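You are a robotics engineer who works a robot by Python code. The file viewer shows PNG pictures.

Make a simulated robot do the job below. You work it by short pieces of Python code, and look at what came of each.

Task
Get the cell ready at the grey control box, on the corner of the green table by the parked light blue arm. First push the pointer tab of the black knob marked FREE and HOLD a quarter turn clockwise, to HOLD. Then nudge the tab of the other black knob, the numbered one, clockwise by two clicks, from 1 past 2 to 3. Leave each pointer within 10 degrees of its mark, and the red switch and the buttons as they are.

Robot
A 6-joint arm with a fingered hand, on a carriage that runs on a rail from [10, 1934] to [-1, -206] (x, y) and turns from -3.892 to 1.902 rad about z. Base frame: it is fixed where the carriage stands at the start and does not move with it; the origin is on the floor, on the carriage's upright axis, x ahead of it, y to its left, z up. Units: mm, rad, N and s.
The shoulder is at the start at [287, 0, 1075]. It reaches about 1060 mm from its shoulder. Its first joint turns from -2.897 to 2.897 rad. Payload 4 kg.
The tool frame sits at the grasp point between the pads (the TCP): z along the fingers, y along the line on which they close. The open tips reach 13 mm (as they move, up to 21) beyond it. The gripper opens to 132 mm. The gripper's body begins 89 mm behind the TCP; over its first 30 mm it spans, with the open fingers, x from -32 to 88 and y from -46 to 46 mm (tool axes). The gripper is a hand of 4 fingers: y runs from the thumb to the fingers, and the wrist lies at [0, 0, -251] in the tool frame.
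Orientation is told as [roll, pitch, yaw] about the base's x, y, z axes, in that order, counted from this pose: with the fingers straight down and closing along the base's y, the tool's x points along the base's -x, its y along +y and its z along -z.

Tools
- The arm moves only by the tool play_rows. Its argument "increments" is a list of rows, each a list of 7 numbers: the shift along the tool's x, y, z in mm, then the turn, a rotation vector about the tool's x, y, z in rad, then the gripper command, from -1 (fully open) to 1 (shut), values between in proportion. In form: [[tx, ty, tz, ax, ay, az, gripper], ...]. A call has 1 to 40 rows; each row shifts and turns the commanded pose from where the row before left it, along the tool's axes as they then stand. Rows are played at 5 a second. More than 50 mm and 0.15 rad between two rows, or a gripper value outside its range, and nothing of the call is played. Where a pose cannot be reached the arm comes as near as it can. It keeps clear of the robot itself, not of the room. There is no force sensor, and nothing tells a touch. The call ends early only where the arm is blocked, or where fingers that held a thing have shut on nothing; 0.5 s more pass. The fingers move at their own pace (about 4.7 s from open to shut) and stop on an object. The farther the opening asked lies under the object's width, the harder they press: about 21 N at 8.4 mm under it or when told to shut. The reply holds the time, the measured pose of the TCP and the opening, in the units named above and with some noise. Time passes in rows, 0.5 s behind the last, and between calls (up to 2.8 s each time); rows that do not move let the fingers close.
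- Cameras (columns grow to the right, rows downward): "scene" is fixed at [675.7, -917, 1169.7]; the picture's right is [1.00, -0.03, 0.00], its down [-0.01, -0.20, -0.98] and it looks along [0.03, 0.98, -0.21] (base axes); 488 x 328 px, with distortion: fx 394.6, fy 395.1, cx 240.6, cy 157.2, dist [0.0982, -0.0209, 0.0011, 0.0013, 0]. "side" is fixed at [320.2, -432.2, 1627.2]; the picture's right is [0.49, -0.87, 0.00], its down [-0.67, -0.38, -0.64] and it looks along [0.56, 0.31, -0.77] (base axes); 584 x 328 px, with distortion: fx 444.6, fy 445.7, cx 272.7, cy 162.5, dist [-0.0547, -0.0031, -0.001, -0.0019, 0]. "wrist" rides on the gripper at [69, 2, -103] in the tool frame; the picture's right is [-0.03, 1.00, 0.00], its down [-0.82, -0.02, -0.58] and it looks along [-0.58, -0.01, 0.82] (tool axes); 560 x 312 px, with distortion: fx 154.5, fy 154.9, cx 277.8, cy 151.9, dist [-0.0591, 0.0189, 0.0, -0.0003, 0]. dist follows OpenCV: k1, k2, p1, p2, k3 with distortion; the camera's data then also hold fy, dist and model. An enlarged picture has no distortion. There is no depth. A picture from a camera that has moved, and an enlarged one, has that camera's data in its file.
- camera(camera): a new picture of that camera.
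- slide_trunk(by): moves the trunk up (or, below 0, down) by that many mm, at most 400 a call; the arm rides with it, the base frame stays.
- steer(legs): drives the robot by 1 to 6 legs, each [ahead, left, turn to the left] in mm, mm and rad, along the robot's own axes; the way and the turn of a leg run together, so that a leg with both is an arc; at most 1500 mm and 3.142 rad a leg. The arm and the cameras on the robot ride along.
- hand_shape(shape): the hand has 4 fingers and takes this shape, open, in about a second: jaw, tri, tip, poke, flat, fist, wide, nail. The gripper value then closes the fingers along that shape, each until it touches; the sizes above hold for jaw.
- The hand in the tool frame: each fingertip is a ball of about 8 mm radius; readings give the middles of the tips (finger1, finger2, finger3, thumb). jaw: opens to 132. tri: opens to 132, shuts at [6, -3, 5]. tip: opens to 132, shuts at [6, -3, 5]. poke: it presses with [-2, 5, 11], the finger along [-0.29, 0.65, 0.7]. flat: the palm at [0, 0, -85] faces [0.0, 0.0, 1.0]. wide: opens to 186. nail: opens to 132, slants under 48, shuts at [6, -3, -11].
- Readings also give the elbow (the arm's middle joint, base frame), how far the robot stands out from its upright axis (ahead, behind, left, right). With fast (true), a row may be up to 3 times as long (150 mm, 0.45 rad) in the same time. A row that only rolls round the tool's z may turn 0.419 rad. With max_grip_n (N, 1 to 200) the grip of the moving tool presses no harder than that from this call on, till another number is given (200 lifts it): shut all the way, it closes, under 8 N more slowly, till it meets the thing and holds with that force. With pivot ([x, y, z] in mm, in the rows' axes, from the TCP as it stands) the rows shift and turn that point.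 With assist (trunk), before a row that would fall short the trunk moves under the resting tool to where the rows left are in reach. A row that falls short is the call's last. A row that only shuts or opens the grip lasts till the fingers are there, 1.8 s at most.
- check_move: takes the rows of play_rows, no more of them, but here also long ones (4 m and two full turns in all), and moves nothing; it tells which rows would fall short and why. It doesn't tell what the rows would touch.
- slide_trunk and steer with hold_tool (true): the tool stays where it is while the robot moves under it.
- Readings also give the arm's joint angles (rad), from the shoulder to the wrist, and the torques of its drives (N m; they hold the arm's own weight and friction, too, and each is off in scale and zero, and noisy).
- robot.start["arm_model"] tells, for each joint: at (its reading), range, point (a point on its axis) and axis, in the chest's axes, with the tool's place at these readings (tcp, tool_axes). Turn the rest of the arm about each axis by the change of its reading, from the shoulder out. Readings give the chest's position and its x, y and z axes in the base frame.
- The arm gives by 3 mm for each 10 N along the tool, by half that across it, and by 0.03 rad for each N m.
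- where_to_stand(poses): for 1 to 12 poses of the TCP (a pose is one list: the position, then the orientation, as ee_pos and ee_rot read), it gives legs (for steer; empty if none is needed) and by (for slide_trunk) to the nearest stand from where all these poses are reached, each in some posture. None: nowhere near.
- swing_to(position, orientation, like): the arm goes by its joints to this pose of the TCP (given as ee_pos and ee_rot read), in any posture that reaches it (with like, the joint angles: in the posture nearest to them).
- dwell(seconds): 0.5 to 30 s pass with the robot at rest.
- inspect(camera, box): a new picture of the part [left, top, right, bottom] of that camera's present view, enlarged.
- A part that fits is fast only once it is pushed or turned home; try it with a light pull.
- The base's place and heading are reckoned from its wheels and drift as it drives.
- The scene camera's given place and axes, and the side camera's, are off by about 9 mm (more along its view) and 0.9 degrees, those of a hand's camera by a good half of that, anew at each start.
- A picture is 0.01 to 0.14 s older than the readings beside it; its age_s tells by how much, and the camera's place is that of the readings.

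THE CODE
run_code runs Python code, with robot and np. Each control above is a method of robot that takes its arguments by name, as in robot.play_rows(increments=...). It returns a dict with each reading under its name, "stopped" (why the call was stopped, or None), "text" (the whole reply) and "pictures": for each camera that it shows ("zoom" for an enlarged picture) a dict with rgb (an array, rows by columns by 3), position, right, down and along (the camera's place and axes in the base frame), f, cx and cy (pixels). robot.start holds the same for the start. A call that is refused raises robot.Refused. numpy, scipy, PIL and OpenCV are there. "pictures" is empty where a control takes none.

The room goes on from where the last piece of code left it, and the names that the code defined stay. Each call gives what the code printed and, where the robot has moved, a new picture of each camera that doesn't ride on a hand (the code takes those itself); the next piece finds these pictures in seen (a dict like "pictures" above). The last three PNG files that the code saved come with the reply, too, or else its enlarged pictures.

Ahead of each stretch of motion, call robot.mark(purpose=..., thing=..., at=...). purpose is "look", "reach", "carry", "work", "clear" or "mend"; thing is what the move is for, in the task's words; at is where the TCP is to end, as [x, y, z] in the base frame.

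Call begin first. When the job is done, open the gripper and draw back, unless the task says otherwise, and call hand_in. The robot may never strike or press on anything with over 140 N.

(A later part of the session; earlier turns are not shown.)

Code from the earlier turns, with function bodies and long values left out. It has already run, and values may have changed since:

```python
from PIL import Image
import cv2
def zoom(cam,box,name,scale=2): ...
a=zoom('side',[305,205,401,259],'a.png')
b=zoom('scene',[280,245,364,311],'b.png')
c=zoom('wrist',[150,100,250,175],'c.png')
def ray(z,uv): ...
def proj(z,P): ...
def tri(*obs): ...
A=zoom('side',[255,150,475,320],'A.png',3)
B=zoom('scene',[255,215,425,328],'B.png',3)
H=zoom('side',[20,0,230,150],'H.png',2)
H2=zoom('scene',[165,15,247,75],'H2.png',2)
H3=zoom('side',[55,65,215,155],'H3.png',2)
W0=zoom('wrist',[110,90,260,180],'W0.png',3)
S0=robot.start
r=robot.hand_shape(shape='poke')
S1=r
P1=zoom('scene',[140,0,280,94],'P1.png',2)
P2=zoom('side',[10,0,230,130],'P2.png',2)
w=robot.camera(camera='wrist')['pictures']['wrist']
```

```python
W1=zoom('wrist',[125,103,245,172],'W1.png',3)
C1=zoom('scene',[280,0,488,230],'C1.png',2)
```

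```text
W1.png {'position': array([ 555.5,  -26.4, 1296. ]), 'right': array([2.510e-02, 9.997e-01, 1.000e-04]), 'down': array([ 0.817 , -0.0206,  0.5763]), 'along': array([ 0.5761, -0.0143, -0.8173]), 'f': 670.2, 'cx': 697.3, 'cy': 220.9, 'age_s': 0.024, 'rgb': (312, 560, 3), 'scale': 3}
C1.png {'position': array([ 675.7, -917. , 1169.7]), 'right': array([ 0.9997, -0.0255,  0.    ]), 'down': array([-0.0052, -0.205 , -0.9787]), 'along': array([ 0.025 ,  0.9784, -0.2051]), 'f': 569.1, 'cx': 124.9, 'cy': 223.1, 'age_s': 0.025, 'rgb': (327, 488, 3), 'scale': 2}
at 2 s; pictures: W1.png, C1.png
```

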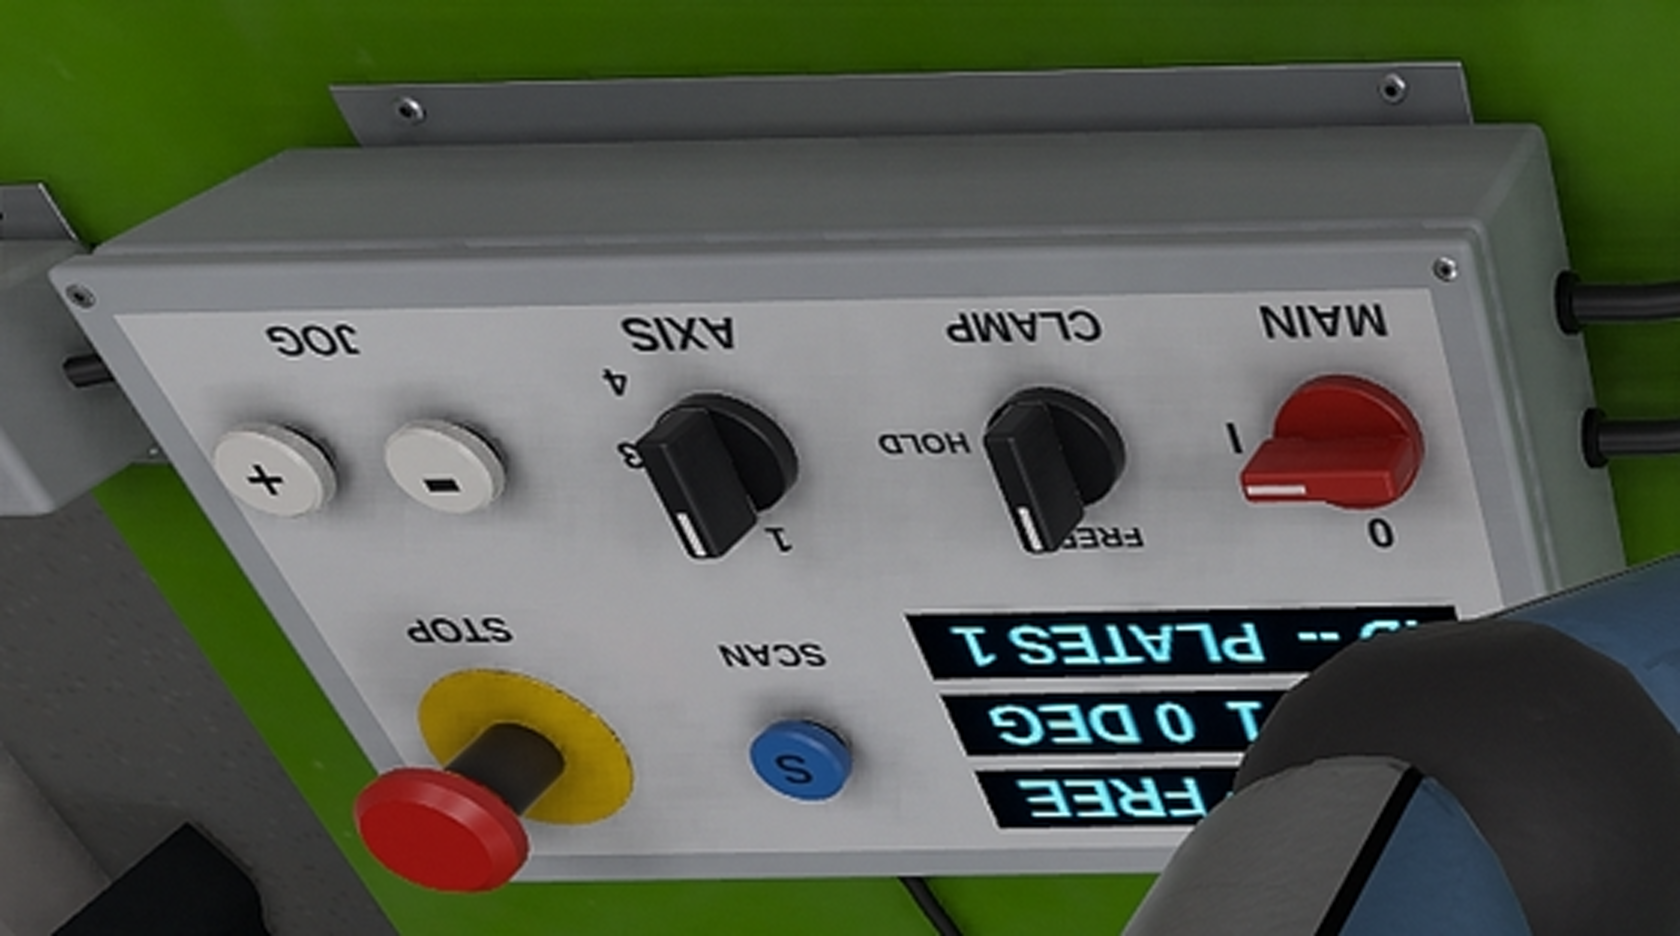

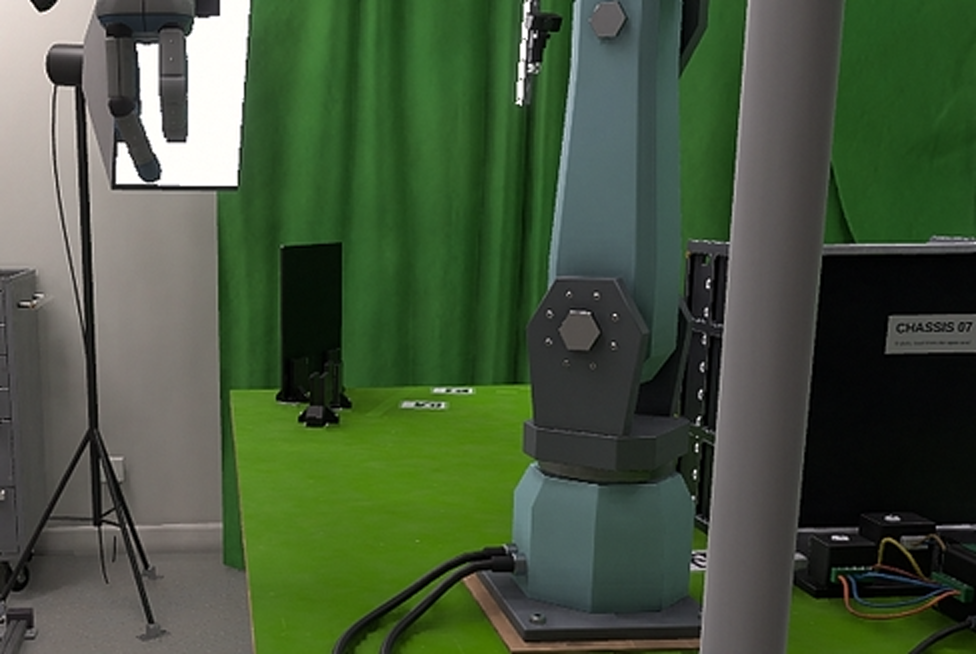

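```python
from scipy.spatial.transform import Rotation as Ro
from scipy.optimize import least_squares
R0=np.diag([-1.,1,-1])
def Rof(rpy): return Ro.from_euler('xyz',rpy).as_matrix()@R0
def rpyof(R): return Ro.from_matrix(R@R0.T).as_euler('xyz')
def pose(s): return np.array(s['ee_pos'],float),Rof(s['ee_rot'])
for z in (a,A,H,H3,P2): z['cam']='side'
for z in (b,B,H2,P1,C1): z['cam']='scene'
for z in (c,W0,W1): z['cam']='wrist'
obs={
'p_NL':[(A,(353,399)),(B,(203,256)),(W1,(1431,288)),(W0,(1295,357))],
'p_NR':[(A,(1238,823)),(W1,(115,315)),(W0,(291,377))],
'p_FL':[(A,(570,71)),(B,(1009,237)),(W0,(1393,780))],
'p_r3nr':[(a,(738,182)),(B,(853,635)),(W1,(905,615))],
'p_r3fr':[(a,(784,91)),(B,(981,632)),(W1,(934,680))],
'p_r3nl':[(A,(503,230)),(B,(639,270)),(W1,(1453,606)),(W0,(1315,600))],
'p_r2nr':[(A,(899,340)),(B,(1008,631)),(W1,(940,695))],
'p_r2fr':[(A,(919,301)),(B,(1135,627)),(W1,(968,756))],
'p_r1nr':[(A,(925,288)),(B,(1164,626)),(W1,(974,771))],
'p_r1fr':[(A,(945,251)),(W1,(1000,828))],
'p_r1fl':[(A,(588,99)),(B,(991,261)),(W0,(1356,763))],
'p_0':[(A,(508,291)),(b,(448,42)),(W1,(1381,533))],
'p_I':[(a,(54,151)),(W1,(1234,437))],
'p_4':[(a,(840,636)),(b,(393,620)),(W1,(615,382))],
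'p_1':[(b,(686,522)),(W1,(778,540))],
'p_2':[(a,(912,436)),(b,(675,599))],
'p_3':[(a,(923,549)),(B,(640,824))],
'cs':[(a,(331,132)),(b,(437,91)),(W1,(1029,528))],
'as':[(a,(811,354)),(b,(568,356)),(W1,(691,534))],
'ms':[(A,(503,319)),(B,(420,209)),(W1,(1276,490))],
'fs1':[(A,(386,585)),(B,(116,664)),(W1,(1391,89))],
'fs2':[(A,(1073,934)),(W1,(407,110))],
'minus':[(A,(1084,608)),(B,(722,920)),(W1,(441,485))],
'plus':[(A,(1211,674)),(W1,(266,480))],
'S':[(A,(1029,342)),(W1,(794,769))],
'stop':[(A,(1279,392)),(W1,(433,838))],
'h1':[(H2,(357,222)),(H3,(705,330))],
'h2':[(H2,(357,277)),(H3,(730,376))],
'h3':[(H2,(569,221)),(H3,(834,209))],
'h4':[(H2,(569,276)),(H3,(857,254))],
'h5':[(H2,(567,63)),(H3,(740,62))],
}
p0,Rs=pose(S0)
ft=[p0+Rs@np.array(f) for f in S0['fingertips']]
known=[(H2,(364,483),ft[3],1.5),(H2,(575,482),ft[2],1.5),(H3,(770,520),ft[3],1.5),(H3,(890,398),ft[2],1.5),(H3,(178,245),ft[0],1.5),(H3,(309,143),ft[1],1.5)]
xfix={'h1':ft[3][0],'h2':ft[3][0],'h3':ft[2][0],'h4':ft[2][0],'h5':ft[2][0]}
CAM=['side','scene','wrist']
def corr(z,cp):
    q=cp[CAM.index(z['cam'])]
    M=np.array([z['right'],z['down'],z['along']]).T
    U,_,Vt=np.linalg.svd(M);M=U@Vt
    M2=M@Ro.from_rotvec(q[3:]).as_matrix()
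    o=dict(z);o['position']=z['position']+M@q[:3];o['right'],o['down'],o['along']=M2.T
    return o
def err(zc,uv,X):
    return (proj(zc,X)-uv)/(zc['f']*zc['scale'])*((X-zc['position'])@zc['along'])
def BA(verbose=True):
    names=list(obs)
    X0=np.array([tri(*obs[n])[0] for n in names])
    def res(x,rep=False):
        cp=x[:18].reshape(3,6);zp=x[18];X=x[19:].reshape(-1,3);r=[];cache={}
        def cz(z):
            if id(z) not in cache: cache[id(z)]=corr(z,cp)
            return cache[id(z)]
        for i,k in enumerate([1,1,.55]):
            r+=list(cp[i,:3]/(np.array([5,5,8])*k))+list(cp[i,3:]/(0.01*k))
        for n,P in zip(names,X):
            es=[err(cz(z),uv,P) for z,uv in obs[n]]
            for e in es:r+=list(e/0.4)
            if n.startswith('p_'): r.append((P[2]-zp)/0.3)
            if n in xfix:r.append((P[0]-xfix[n])/0.5)
            if rep:print(n,P.round(1),[round(float(np.linalg.norm(e)),2) for e in es])
        for z,uv,P,s in known:
            e=err(cz(z),uv,P);r+=list(e/s)
            if rep:print('known',z['cam'],e.round(1))
        return np.array(r)
    x0=np.r_[np.zeros(18),842,X0.ravel()]
    s=least_squares(res,x0,x_scale='jac')
    res(s.x,verbose)
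    cov=np.linalg.inv(s.jac.T@s.jac);i=19+3*names.index('cs')
    print('cp',s.x[:18].reshape(3,6).round(4),'zp',s.x[18],'sd cs',np.sqrt(np.diag(cov)[i:i+3]))
    return s.x[:18].reshape(3,6),s.x[18],dict(zip(names,s.x[19:].reshape(-1,3)))
np.set_printoptions(suppress=True,precision=3)
cp,zp,PT=BA()
```

```text
p_NL [ 756.  -195.6  845.2] [0.49, 0.18, 0.56, 0.31]
p_NR [ 756.9 -520.7  845.3] [0.37, 0.16, 0.26]
p_FL [ 932.7 -195.7  845.2] [0.01, 0.16, 0.2]
p_r3nr [ 848.5 -358.1  845.4] [0.34, 0.34, 0.24]
p_r3fr [ 870.4 -358.1  845.3] [0.55, 0.35, 0.24]
p_r3nl [ 848.7 -208.5  845.5] [0.52, 0.48, 0.12, 0.09]
p_r2nr [ 875.9 -357.9  845.5] [0.91, 0.49, 0.31]
p_r2fr [ 897.4 -357.8  845.3] [0.21, 0.27, 0.04]
p_r1nr [ 902.9 -357.7  845.5] [0.58, 0.25, 0.27]
p_r1fr [ 923.9 -357.8  845.2] [0.32, 0.26]
p_r1fl [ 923.9 -208.3  845.2] [0.52, 0.56, 0.16]
p_0 [ 825.3 -223.   845.3] [0.05, 0.18, 0.08]
p_I [ 796.1 -254.1  845.3] [0.07, 0.08]
p_4 [ 777.1 -405.2  845.3] [0.51, 0.24, 0.33]
p_1 [ 824.4 -383.1  845.3] [0.13, 0.1]
p_2 [ 817.2 -402.   845.2] [0.31, 0.27]
p_3 [ 798.2 -410.9  845.2] [0.16, 0.14]
cs [ 806.1 -298.5  872. ] [0.09, 0.04, 0.06]
as [ 806.2 -383.3  871.8] [0.16, 0.12, 0.07]
ms [ 796.1 -234.2  872.2] [0.21, 0.39, 0.18]
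fs1 [ 734.5 -223.   764.8] [0.28, 0.15, 0.18]
fs2 [ 734.8 -492.5  764.8] [0.05, 0.05]
minus [ 799.4 -452.7  856.7] [0.43, 0.2, 0.32]
plus [ 797.1 -496.7  856.6] [0.28, 0.27]
S [ 892.2 -400.   856.3] [0.27, 0.27]
stop [ 892.8 -482.9  884.9] [0.68, 0.68]
h1 [ 604.2  -99.4 1233.5] [0.29, 0.04]
h2 [ 604.1 -102.6 1224. ] [0.3, 0.03]
h3 [ 640.5  -99.  1233.3] [0.26, 0.07]
h4 [ 640.4 -102.2 1223.9] [0.19, 0.13]
h5 [ 640.4  -84.7 1261.2] [0.3, 0.07]
known scene [0.9 0.7]
known scene [-0.7  0.9]
known side [ 0.2 -1.4]
known side [-0.5 -0.4]
known side [1.  0.2]
known side [ 0.4 -0.2]
cp [[ 2.422  0.54   9.633 -0.002 -0.001 -0.006]
 [-8.849  3.02  19.46  -0.003  0.003  0.014]
 [-2.084 -3.074 -3.634 -0.003  0.    -0.005]] zp 845.3031708521702 sd cs [1.607 2.024 2.195]
at 2 s; pictures: none, as the robot has not moved
```

```python
def onz(z,uv,h):
    p,d=ray(corr(z,cp),uv);return p+d*(h-p[2])/d[2]
def ony(z,uv,y):
    p,d=ray(corr(z,cp),uv);return p+d*(y-p[1])/d[1]
def rect(z,cx,cy,h,half=45,k=6,grid=True):
    zc=corr(z,cp);n=2*half*k
    vv,uu=np.mgrid[0:n,0:n]
    P=np.stack([cx-(vv-n/2)/k,cy-(uu-n/2)/k,np.full(uu.shape,h)],-1)-zc['position']
    d=P@zc['along'];u=zc['cx']+zc['f']*(P@zc['right'])/d;v=zc['cy']+zc['f']*(P@zc['down'])/d
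    im=cv2.remap(z['rgb'],u.astype('f'),v.astype('f'),cv2.INTER_CUBIC)
    im=(255*(im/255.)**0.6).astype('uint8')
    if grid:
        for i in range(-40,41,10):
            for j in range(-40,41,10): cv2.circle(im,(n//2+i*k,n//2+j*k),3 if i==j==0 else 1,(255,0,0),-1)
    return im
K1=np.array([796.,-298.5]);K2=np.array([796.1,-383.3])
for nm,K in(('k1',K1),('k2',K2)):
    Image.fromarray(np.vstack([np.hstack([rect(z,*K,h) for h in (845.3,853,872)]) for z in (a,b)])).save(nm+'.png')
print('tab side face', [ony(b,uv,-383.3-4.5).round(1) for uv in [(386,385),(630,375),(390,494),(627,488)]])
print('tab side face', [ony(b,uv,-298.5-4.5).round(1) for uv in [(279,115),(490,108),(281,209),(488,205)]])
```

```text
tab side face [array([ 779.3, -387.8,  870.8]), array([ 814. , -387.8,  871.3]), array([ 780.3, -387.8,  853.8]), array([ 814.2, -387.8,  853.7])]
tab side face [array([ 779.3, -303. ,  870.8]), array([ 813.7, -303. ,  871. ]), array([ 780. , -303. ,  854.3]), array([ 813.9, -303. ,  854. ])]
at 2 s; pictures: k1.png, k2.png
```

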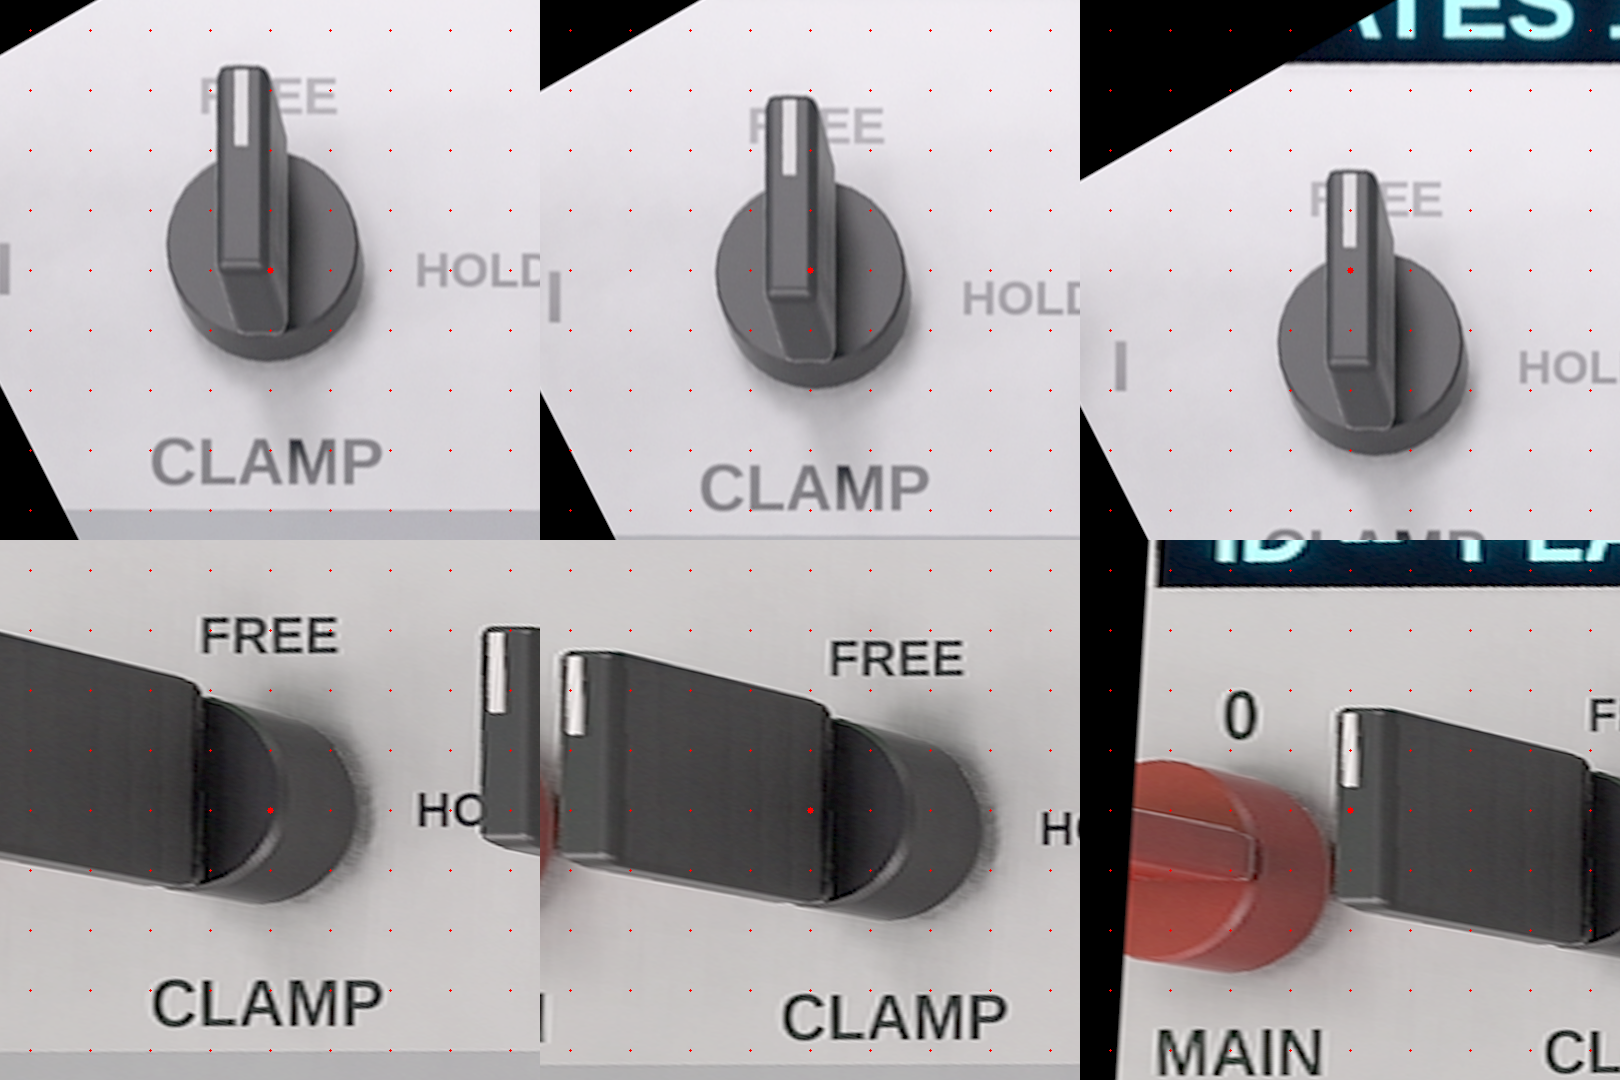

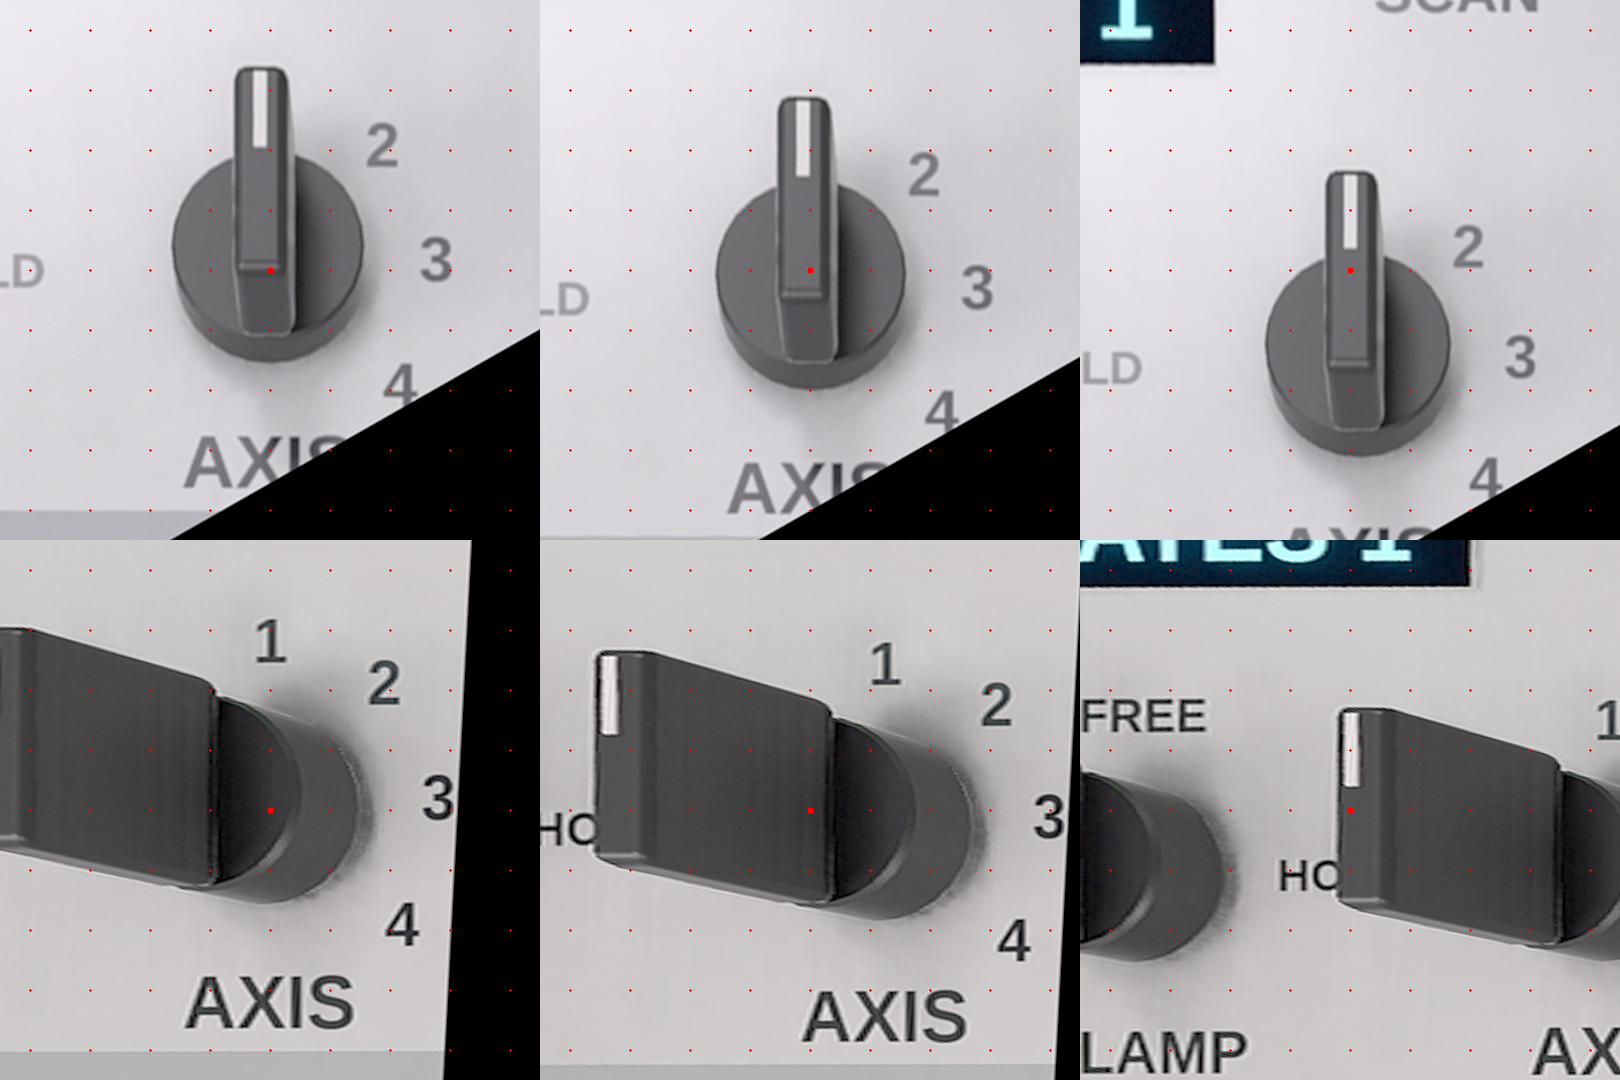

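```python
TIP=np.array([1.2,0.8,4.3])
Rw=Rof([0,0,-0.35])
def rows_from(s,poses,g=-1):
    p,R=pose(s);rows=[]
    for q,Q in poses:
        rows.append([*map(float,R.T@(q-p)),*map(float,Ro.from_matrix(R.T@Q).as_rotvec()),g]);p,R=q,Q
    return rows
def tcp(tip): return np.array(tip,float)-Rw@TIP
p,R=pose(S1)
goal=tcp([783,-317,897])
c1=p+np.array([60,-110,-50]);c2=goal+np.array([0,0,130])
rv=Ro.from_matrix(R.T@Rw).as_rotvec()
N=18;ps=[]
for i in range(1,N+1):
    t=i/N;t=t*t*(3-2*t)
    ps.append(((1-t)**3*p+3*t*(1-t)**2*c1+3*t*t*(1-t)*c2+t**3*goal,R@Ro.from_rotvec(rv*t).as_matrix()))
rows=rows_from(S1,ps)
print(max(np.linalg.norm(r[:3]) for r in rows))
ck=robot.check_move(increments=rows);print(ck['text'])
```

```text
42.314452075064686
every row is in reach
fingertips at the last pose, as now bent (base frame): [[771.0, -301.0, 930.0], [804.0, -316.0, 931.0], [798.0, -334.0, 931.0], [784.0, -317.0, 896.0]]
at 2 s; pictures: scene, side
```

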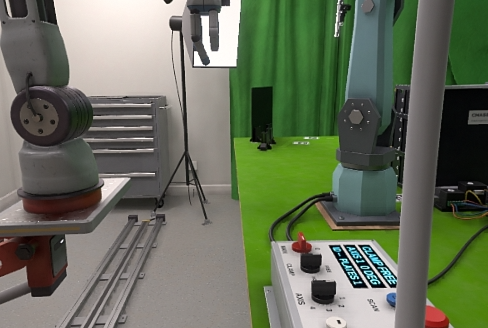

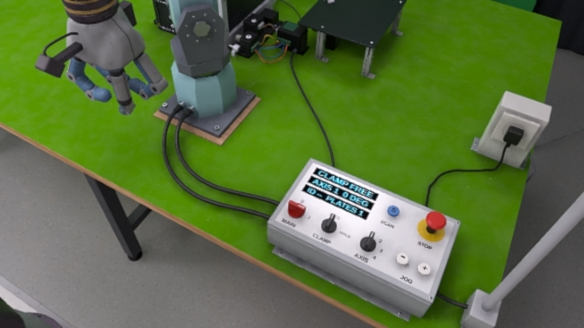

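```python
robot.mark(purpose='reach',thing='pointer tab of the FREE/HOLD knob',at=[float(v) for v in goal])
S2=robot.play_rows(increments=rows);print(S2['text'])
def zz(cam,box,name,scale=2):
    z=dict(robot.inspect(camera=cam,box=box)['pictures']['zoom']);z['scale']=scale;z['cam']=cam
    Image.fromarray(cv2.resize(z['rgb'],None,fx=scale,fy=scale,interpolation=cv2.INTER_CUBIC)).save(name);return z
def tipw(s):
    p,R=pose(s);return p+R@np.array(s['fingertips'][3])
def show(z,s,name):
    im=cv2.resize(z['rgb'],None,fx=z['scale'],fy=z['scale'],interpolation=cv2.INTER_CUBIC)
    im=(255*(im/255.)**0.7).astype('uint8')
    zc=corr(z,cp);p,R=pose(s)
    for f in s['fingertips']:
        P=p+R@np.array(f);uv=proj(zc,P);rr=8.3*z['f']*z['scale']/((P-zc['position'])@zc['along'])
        cv2.circle(im,tuple(int(round(v)) for v in uv),int(round(rr)),(255,255,0),1)
    Image.fromarray(im).save(name)
print(tipw(S2))
B2=zz('scene',[255,205,385,315],'B2.png',3);show(B2,S2,'B2.png')
A2=zz('side',[270,170,410,265],'A2.png',3);show(A2,S2,'A2.png')
W2=zz('wrist',[150,95,400,245],'W2.png',3);show(W2,S2,'W2.png')
```

```text
t: 5.6
ee_pos: [784.6, -318.1, 899.7]
ee_rot: [0.0, 0.002, -0.346]
width: 0.0
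shape: poke
fingertips: [[17.8, 10.5, -32.4], [-17.7, 11.1, -32.4], [-18.0, -10.9, -33.2], [0.3, 0.3, 5.6]]
joint angles: [0.572, 0.663, 0.0, 1.677, 0.0, 0.803, -1.796]
joint torques: [1.16, -25.54, -0.02, -7.46, 0.01, 0.05, -0.03]
elbow: [534.8, -157.7, 1385.3]
joints allow a turn about the tool's z of: [4.712, -1.222]
trunk travel left (down, up): [-390.0, 238.0]
robot x, y, heading: [-0.6, -0.1, 0.001]
stands out: [847.0, 300.0, 2164.0, 437.0]
chest position: [287.6, 0.3, 1075.3]
chest axes: [[1.0, 0.0, 0.0], [0.0, 1.0, 0.0], [0.0, 0.0, 1.0]]
[ 784.409 -317.712  894.101]
at 6 s; pictures: scene, side, B2.png, A2.png, W2.png
```

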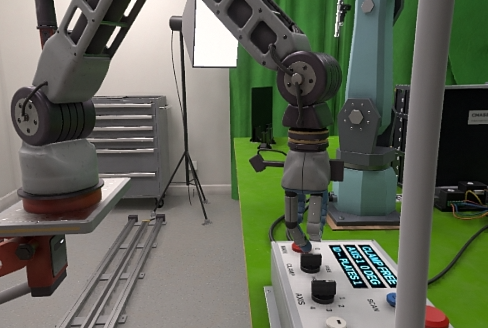

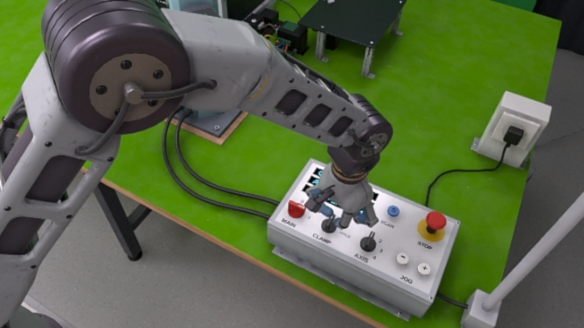

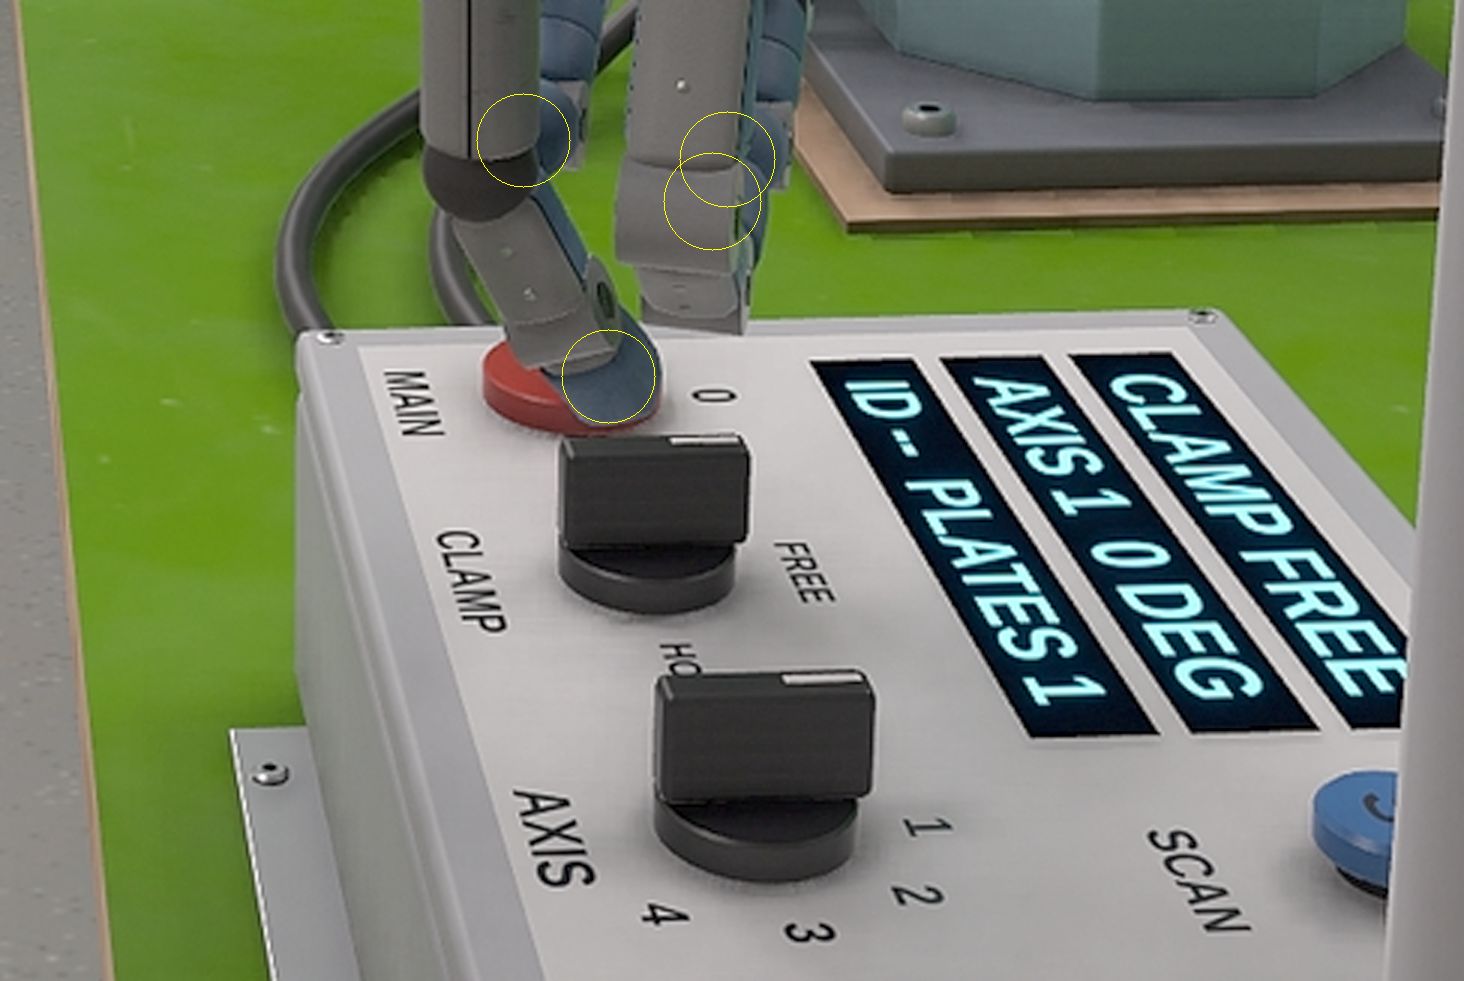

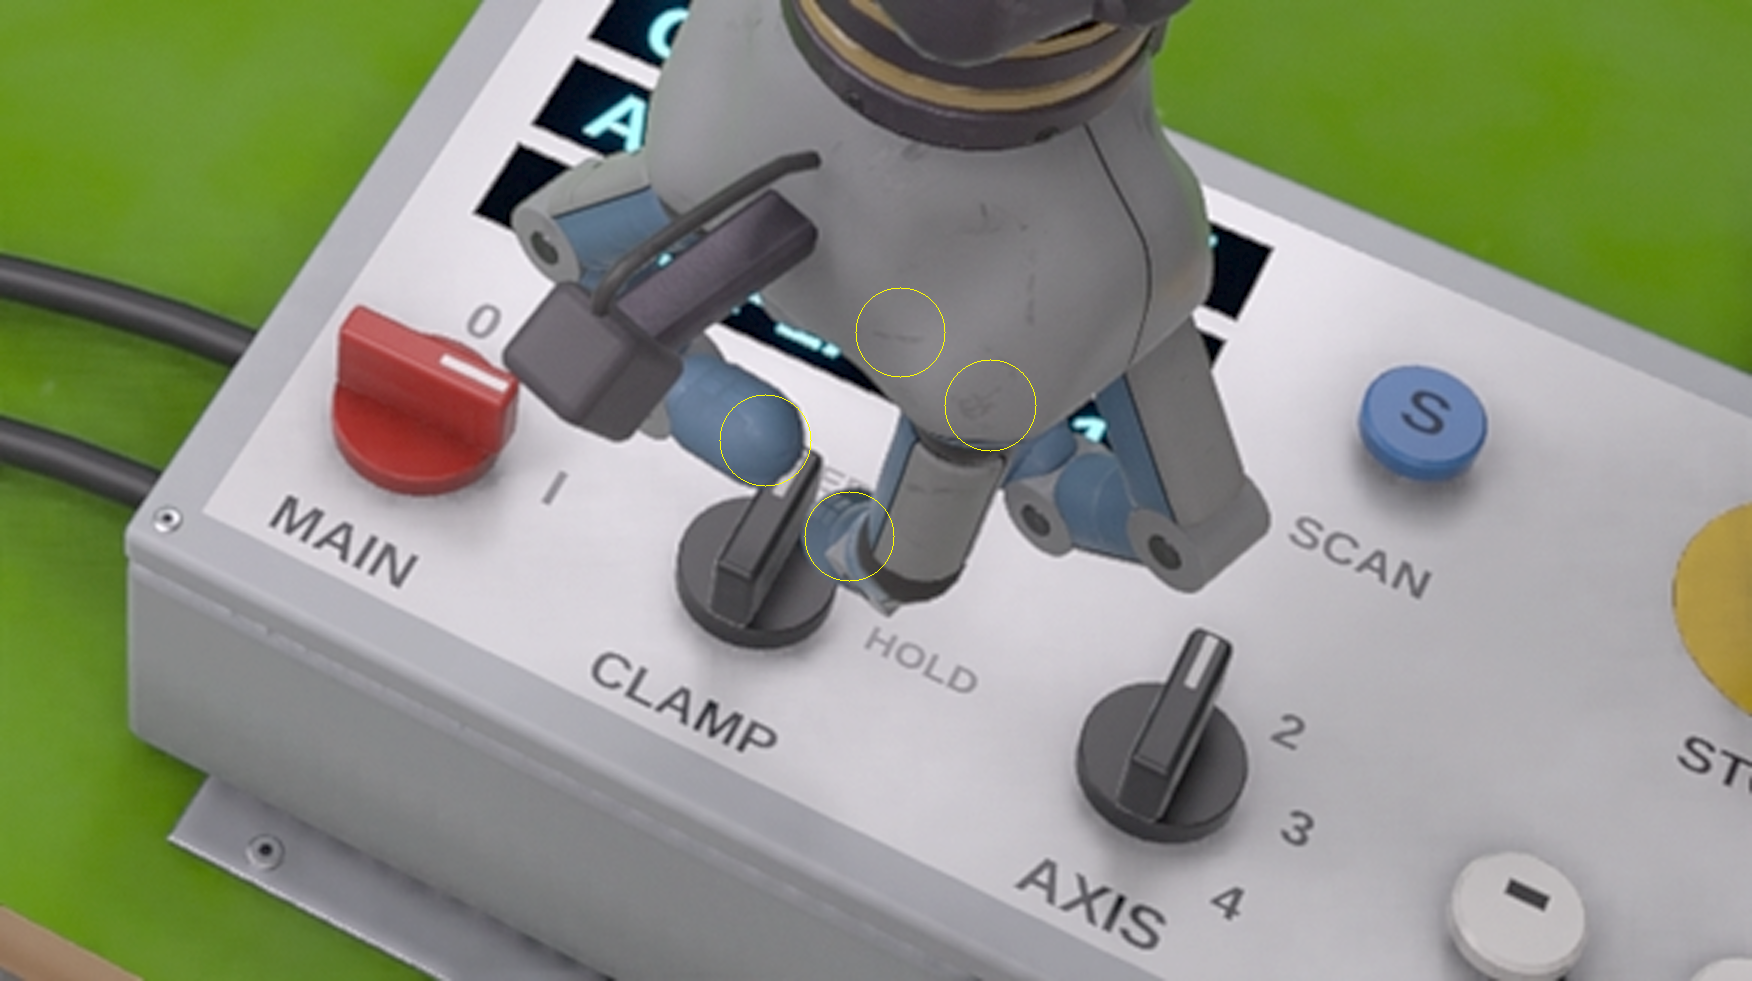

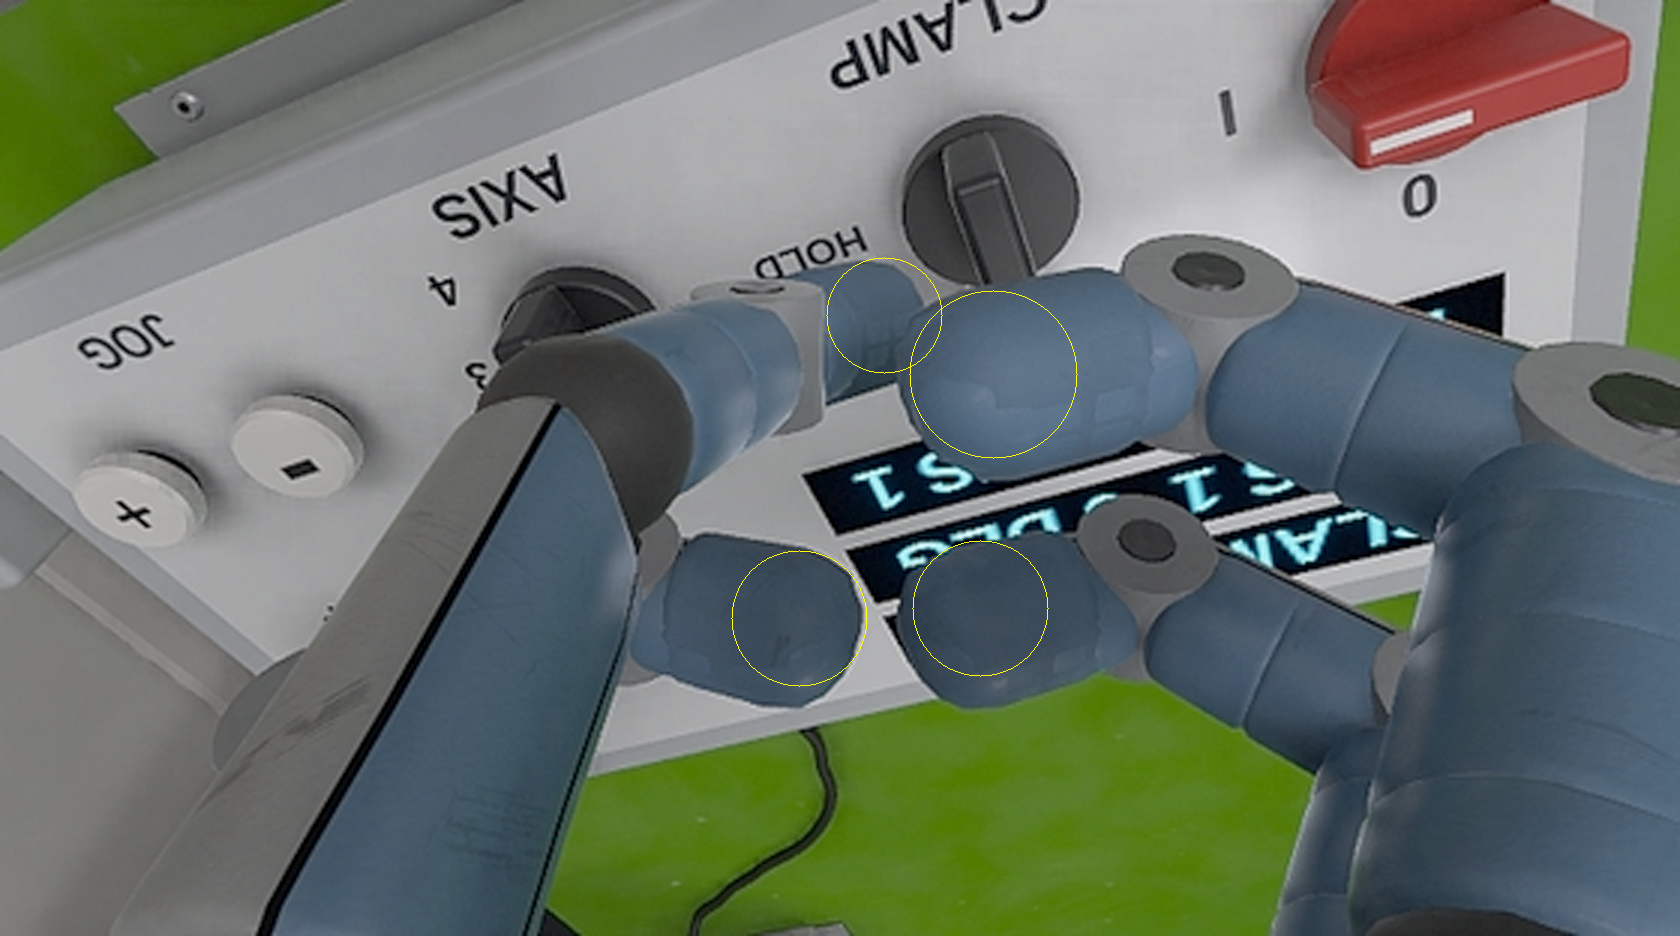

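```python
for n,uv in {'p_0':(1420,195),'p_I':(1228,113),'p_4':(444,291),'p_r3nl':(1505,272),'p_r3nr':(803,475),'p_r3fr':(837,536),'p_r2nr':(845,550),'p_r2fr':(876,604),'fs2':(185,106),'minus':(300,469),'plus':(134,514),'ms':(1422,132)}.items(): obs[n].append((W2,uv))
p,R=pose(S2);f2=[p+R@np.array(f) for f in S2['fingertips']]
known+=[(B2,(610,378),f2[3],1.),(A2,(761,439),f2[0],1.),(A2,(850,535),f2[3],1.5)]
old=PT
cp,zp,PT=BA()
print(PT['cs']-old['cs'],PT['as']-old['as'])
```

```text
p_NL [ 755.4 -196.4  845.8] [0.69, 0.16, 0.66, 0.21]
p_NR [ 755.5 -522.1  846.1] [0.44, 0.1, 0.26]
p_FL [ 931.8 -197.3  845.9] [0.12, 0.19, 0.26]
p_r3nr [ 847.6 -359.4  846.2] [0.43, 0.34, 0.13, 0.31]
p_r3fr [ 869.4 -359.5  846. ] [0.5, 0.31, 0.22, 0.06]
p_r3nl [ 847.9 -209.8  846.1] [0.6, 0.38, 0.11, 0.09, 0.2]
p_r2nr [ 874.8 -359.4  846.3] [1.05, 0.47, 0.23, 0.28]
p_r2fr [ 896.3 -359.3  846.1] [0.15, 0.23, 0.05, 0.16]
p_r1nr [ 901.8 -359.2  846.2] [0.67, 0.33, 0.29]
p_r1fr [ 922.9 -359.4  846. ] [0.25, 0.22]
p_r1fl [ 923.  -209.9  845.9] [0.44, 0.53, 0.22]
p_0 [ 824.6 -224.2  845.9] [0.05, 0.16, 0.17, 0.16]
p_I [ 795.4 -255.2  846. ] [0.14, 0.21, 0.13]
p_4 [ 776.2 -406.4  846. ] [0.63, 0.22, 0.2, 0.28]
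p_1 [ 823.4 -384.4  846. ] [0.11, 0.09]
p_2 [ 816.2 -403.3  845.9] [0.31, 0.27]
p_3 [ 797.2 -412.2  846. ] [0.18, 0.15]
cs [ 805.3 -299.6  872.5] [0.17, 0.08, 0.15]
as [ 805.3 -384.5  872.4] [0.16, 0.15, 0.09]
ms [ 795.5 -235.2  872.6] [0.23, 0.36, 0.13, 0.05]
fs1 [ 733.8 -224.1  765.6] [0.2, 0.09, 0.17]
fs2 [ 733.4 -493.8  766.1] [0.1, 0.06, 0.12]
minus [ 798.2 -454.1  857.6] [0.53, 0.3, 0.24, 0.16]
plus [ 795.6 -497.9  857.9] [0.29, 0.29, 0.13]
S [ 891.  -401.5  857.3] [0.26, 0.26]
stop [ 891.4 -484.3  886.2] [0.69, 0.69]
h1 [ 604.1  -99.2 1233.9] [0.3, 0.04]
h2 [ 604.1 -102.4 1224.4] [0.32, 0.03]
h3 [ 640.5  -98.9 1233.7] [0.25, 0.09]
h4 [ 640.4 -102.1 1224.3] [0.17, 0.14]
h5 [ 640.4  -84.6 1261.7] [0.29, 0.05]
known scene [1.  1.1]
known scene [-0.6  1.3]
known side [ 0.4 -1.1]
known side [-0.4 -0.1]
known side [1.1 0.6]
known side [0.4 0.2]
known scene [ 0.2 -0.4]
known side [ 0.1 -0.4]
known side [-0.9 -0.5]
cp [[ 1.145 -0.318  8.152 -0.003  0.001 -0.005]
 [-9.816  3.125 19.211 -0.002  0.004  0.015]
 [ 0.193 -4.138 -1.935 -0.004 -0.007 -0.004]] zp 846.0217221839541 sd cs [0.71  0.812 0.877]
[-0.733 -1.07   0.472] [-0.917 -1.211  0.612]
at 6 s; pictures: none, as the robot has not moved
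```

```python
K1=np.array([795.3,-299.6]);K2=np.array([795.2,-384.5]);TIP=np.array([0.3,0.3,5.5]);ZP=866.5
def arc(K,deg,u=-12.,v=-12.6,z=ZP):
    t=-np.radians(deg);return np.array([K[0]+u*np.cos(t)-v*np.sin(t),K[1]+u*np.sin(t)+v*np.cos(t),z])
def play(s,tips):
    r=robot.play_rows(increments=rows_from(s,[(tcp(t),Rw) for t in tips]))
    print('stopped',r['stopped'],'ee',r['ee_pos'],r['ee_rot'],'thumb',r['fingertips'][3],'tip',tipw(r),'aim',tips[-1],'tq',r['joint torques']);return r
st=arc(K1,0,v=-17);t0=tipw(S2)
robot.mark(purpose='reach',thing='pointer tab of the FREE/HOLD knob',at=tcp(st).tolist())
S3=play(S2,[t0+(st-t0)*f for f in (.25,.6,.87,1)])
assert S3['stopped'] is None and np.linalg.norm(tipw(S3)-st)<2.5
robot.mark(purpose='work',thing='pointer tab of the FREE/HOLD knob',at=tcp(arc(K1,88)).tolist())
S4=play(S3,[arc(K1,0,v=-14.5)]+[arc(K1,d) for d in np.linspace(0,88,12)])
def look(s,n):
    Bz=zz('scene',[270,235,370,315],f'B{n}.png',2);show(Bz,s,f'B{n}.png')
    Az=zz('side',[290,195,400,260],f'A{n}.png',2);show(Az,s,f'A{n}.png')
    Wz=zz('wrist',[200,100,380,215],f'W{n}.png',2);show(Wz,s,f'W{n}.png')
    return Az,Bz,Wz
A4,B4,W4=look(S4,4)
```

```text
stopped None ee [783.1, -317.7, 871.6] [-0.001, -0.001, -0.355] thumb [0.3, 0.3, 5.6] tip [ 782.926 -317.322  865.999] aim [ 783.3 -316.6  866.5] tq [-0.16, -25.41, -0.12, -7.35, 0.1, 0.15, 0.08]
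stopped None ee [783.2, -288.3, 872.6] [0.0, 0.003, -0.347] thumb [0.0, 1.5, 4.4] tip [ 783.698 -286.885  868.2  ] aim [ 782.289 -288.047  866.5  ] tq [1.21, -24.71, -0.18, -7.04, 0.11, 0.1, -0.01]
at 10 s; pictures: scene, side, B4.png, A4.png, W4.png
```

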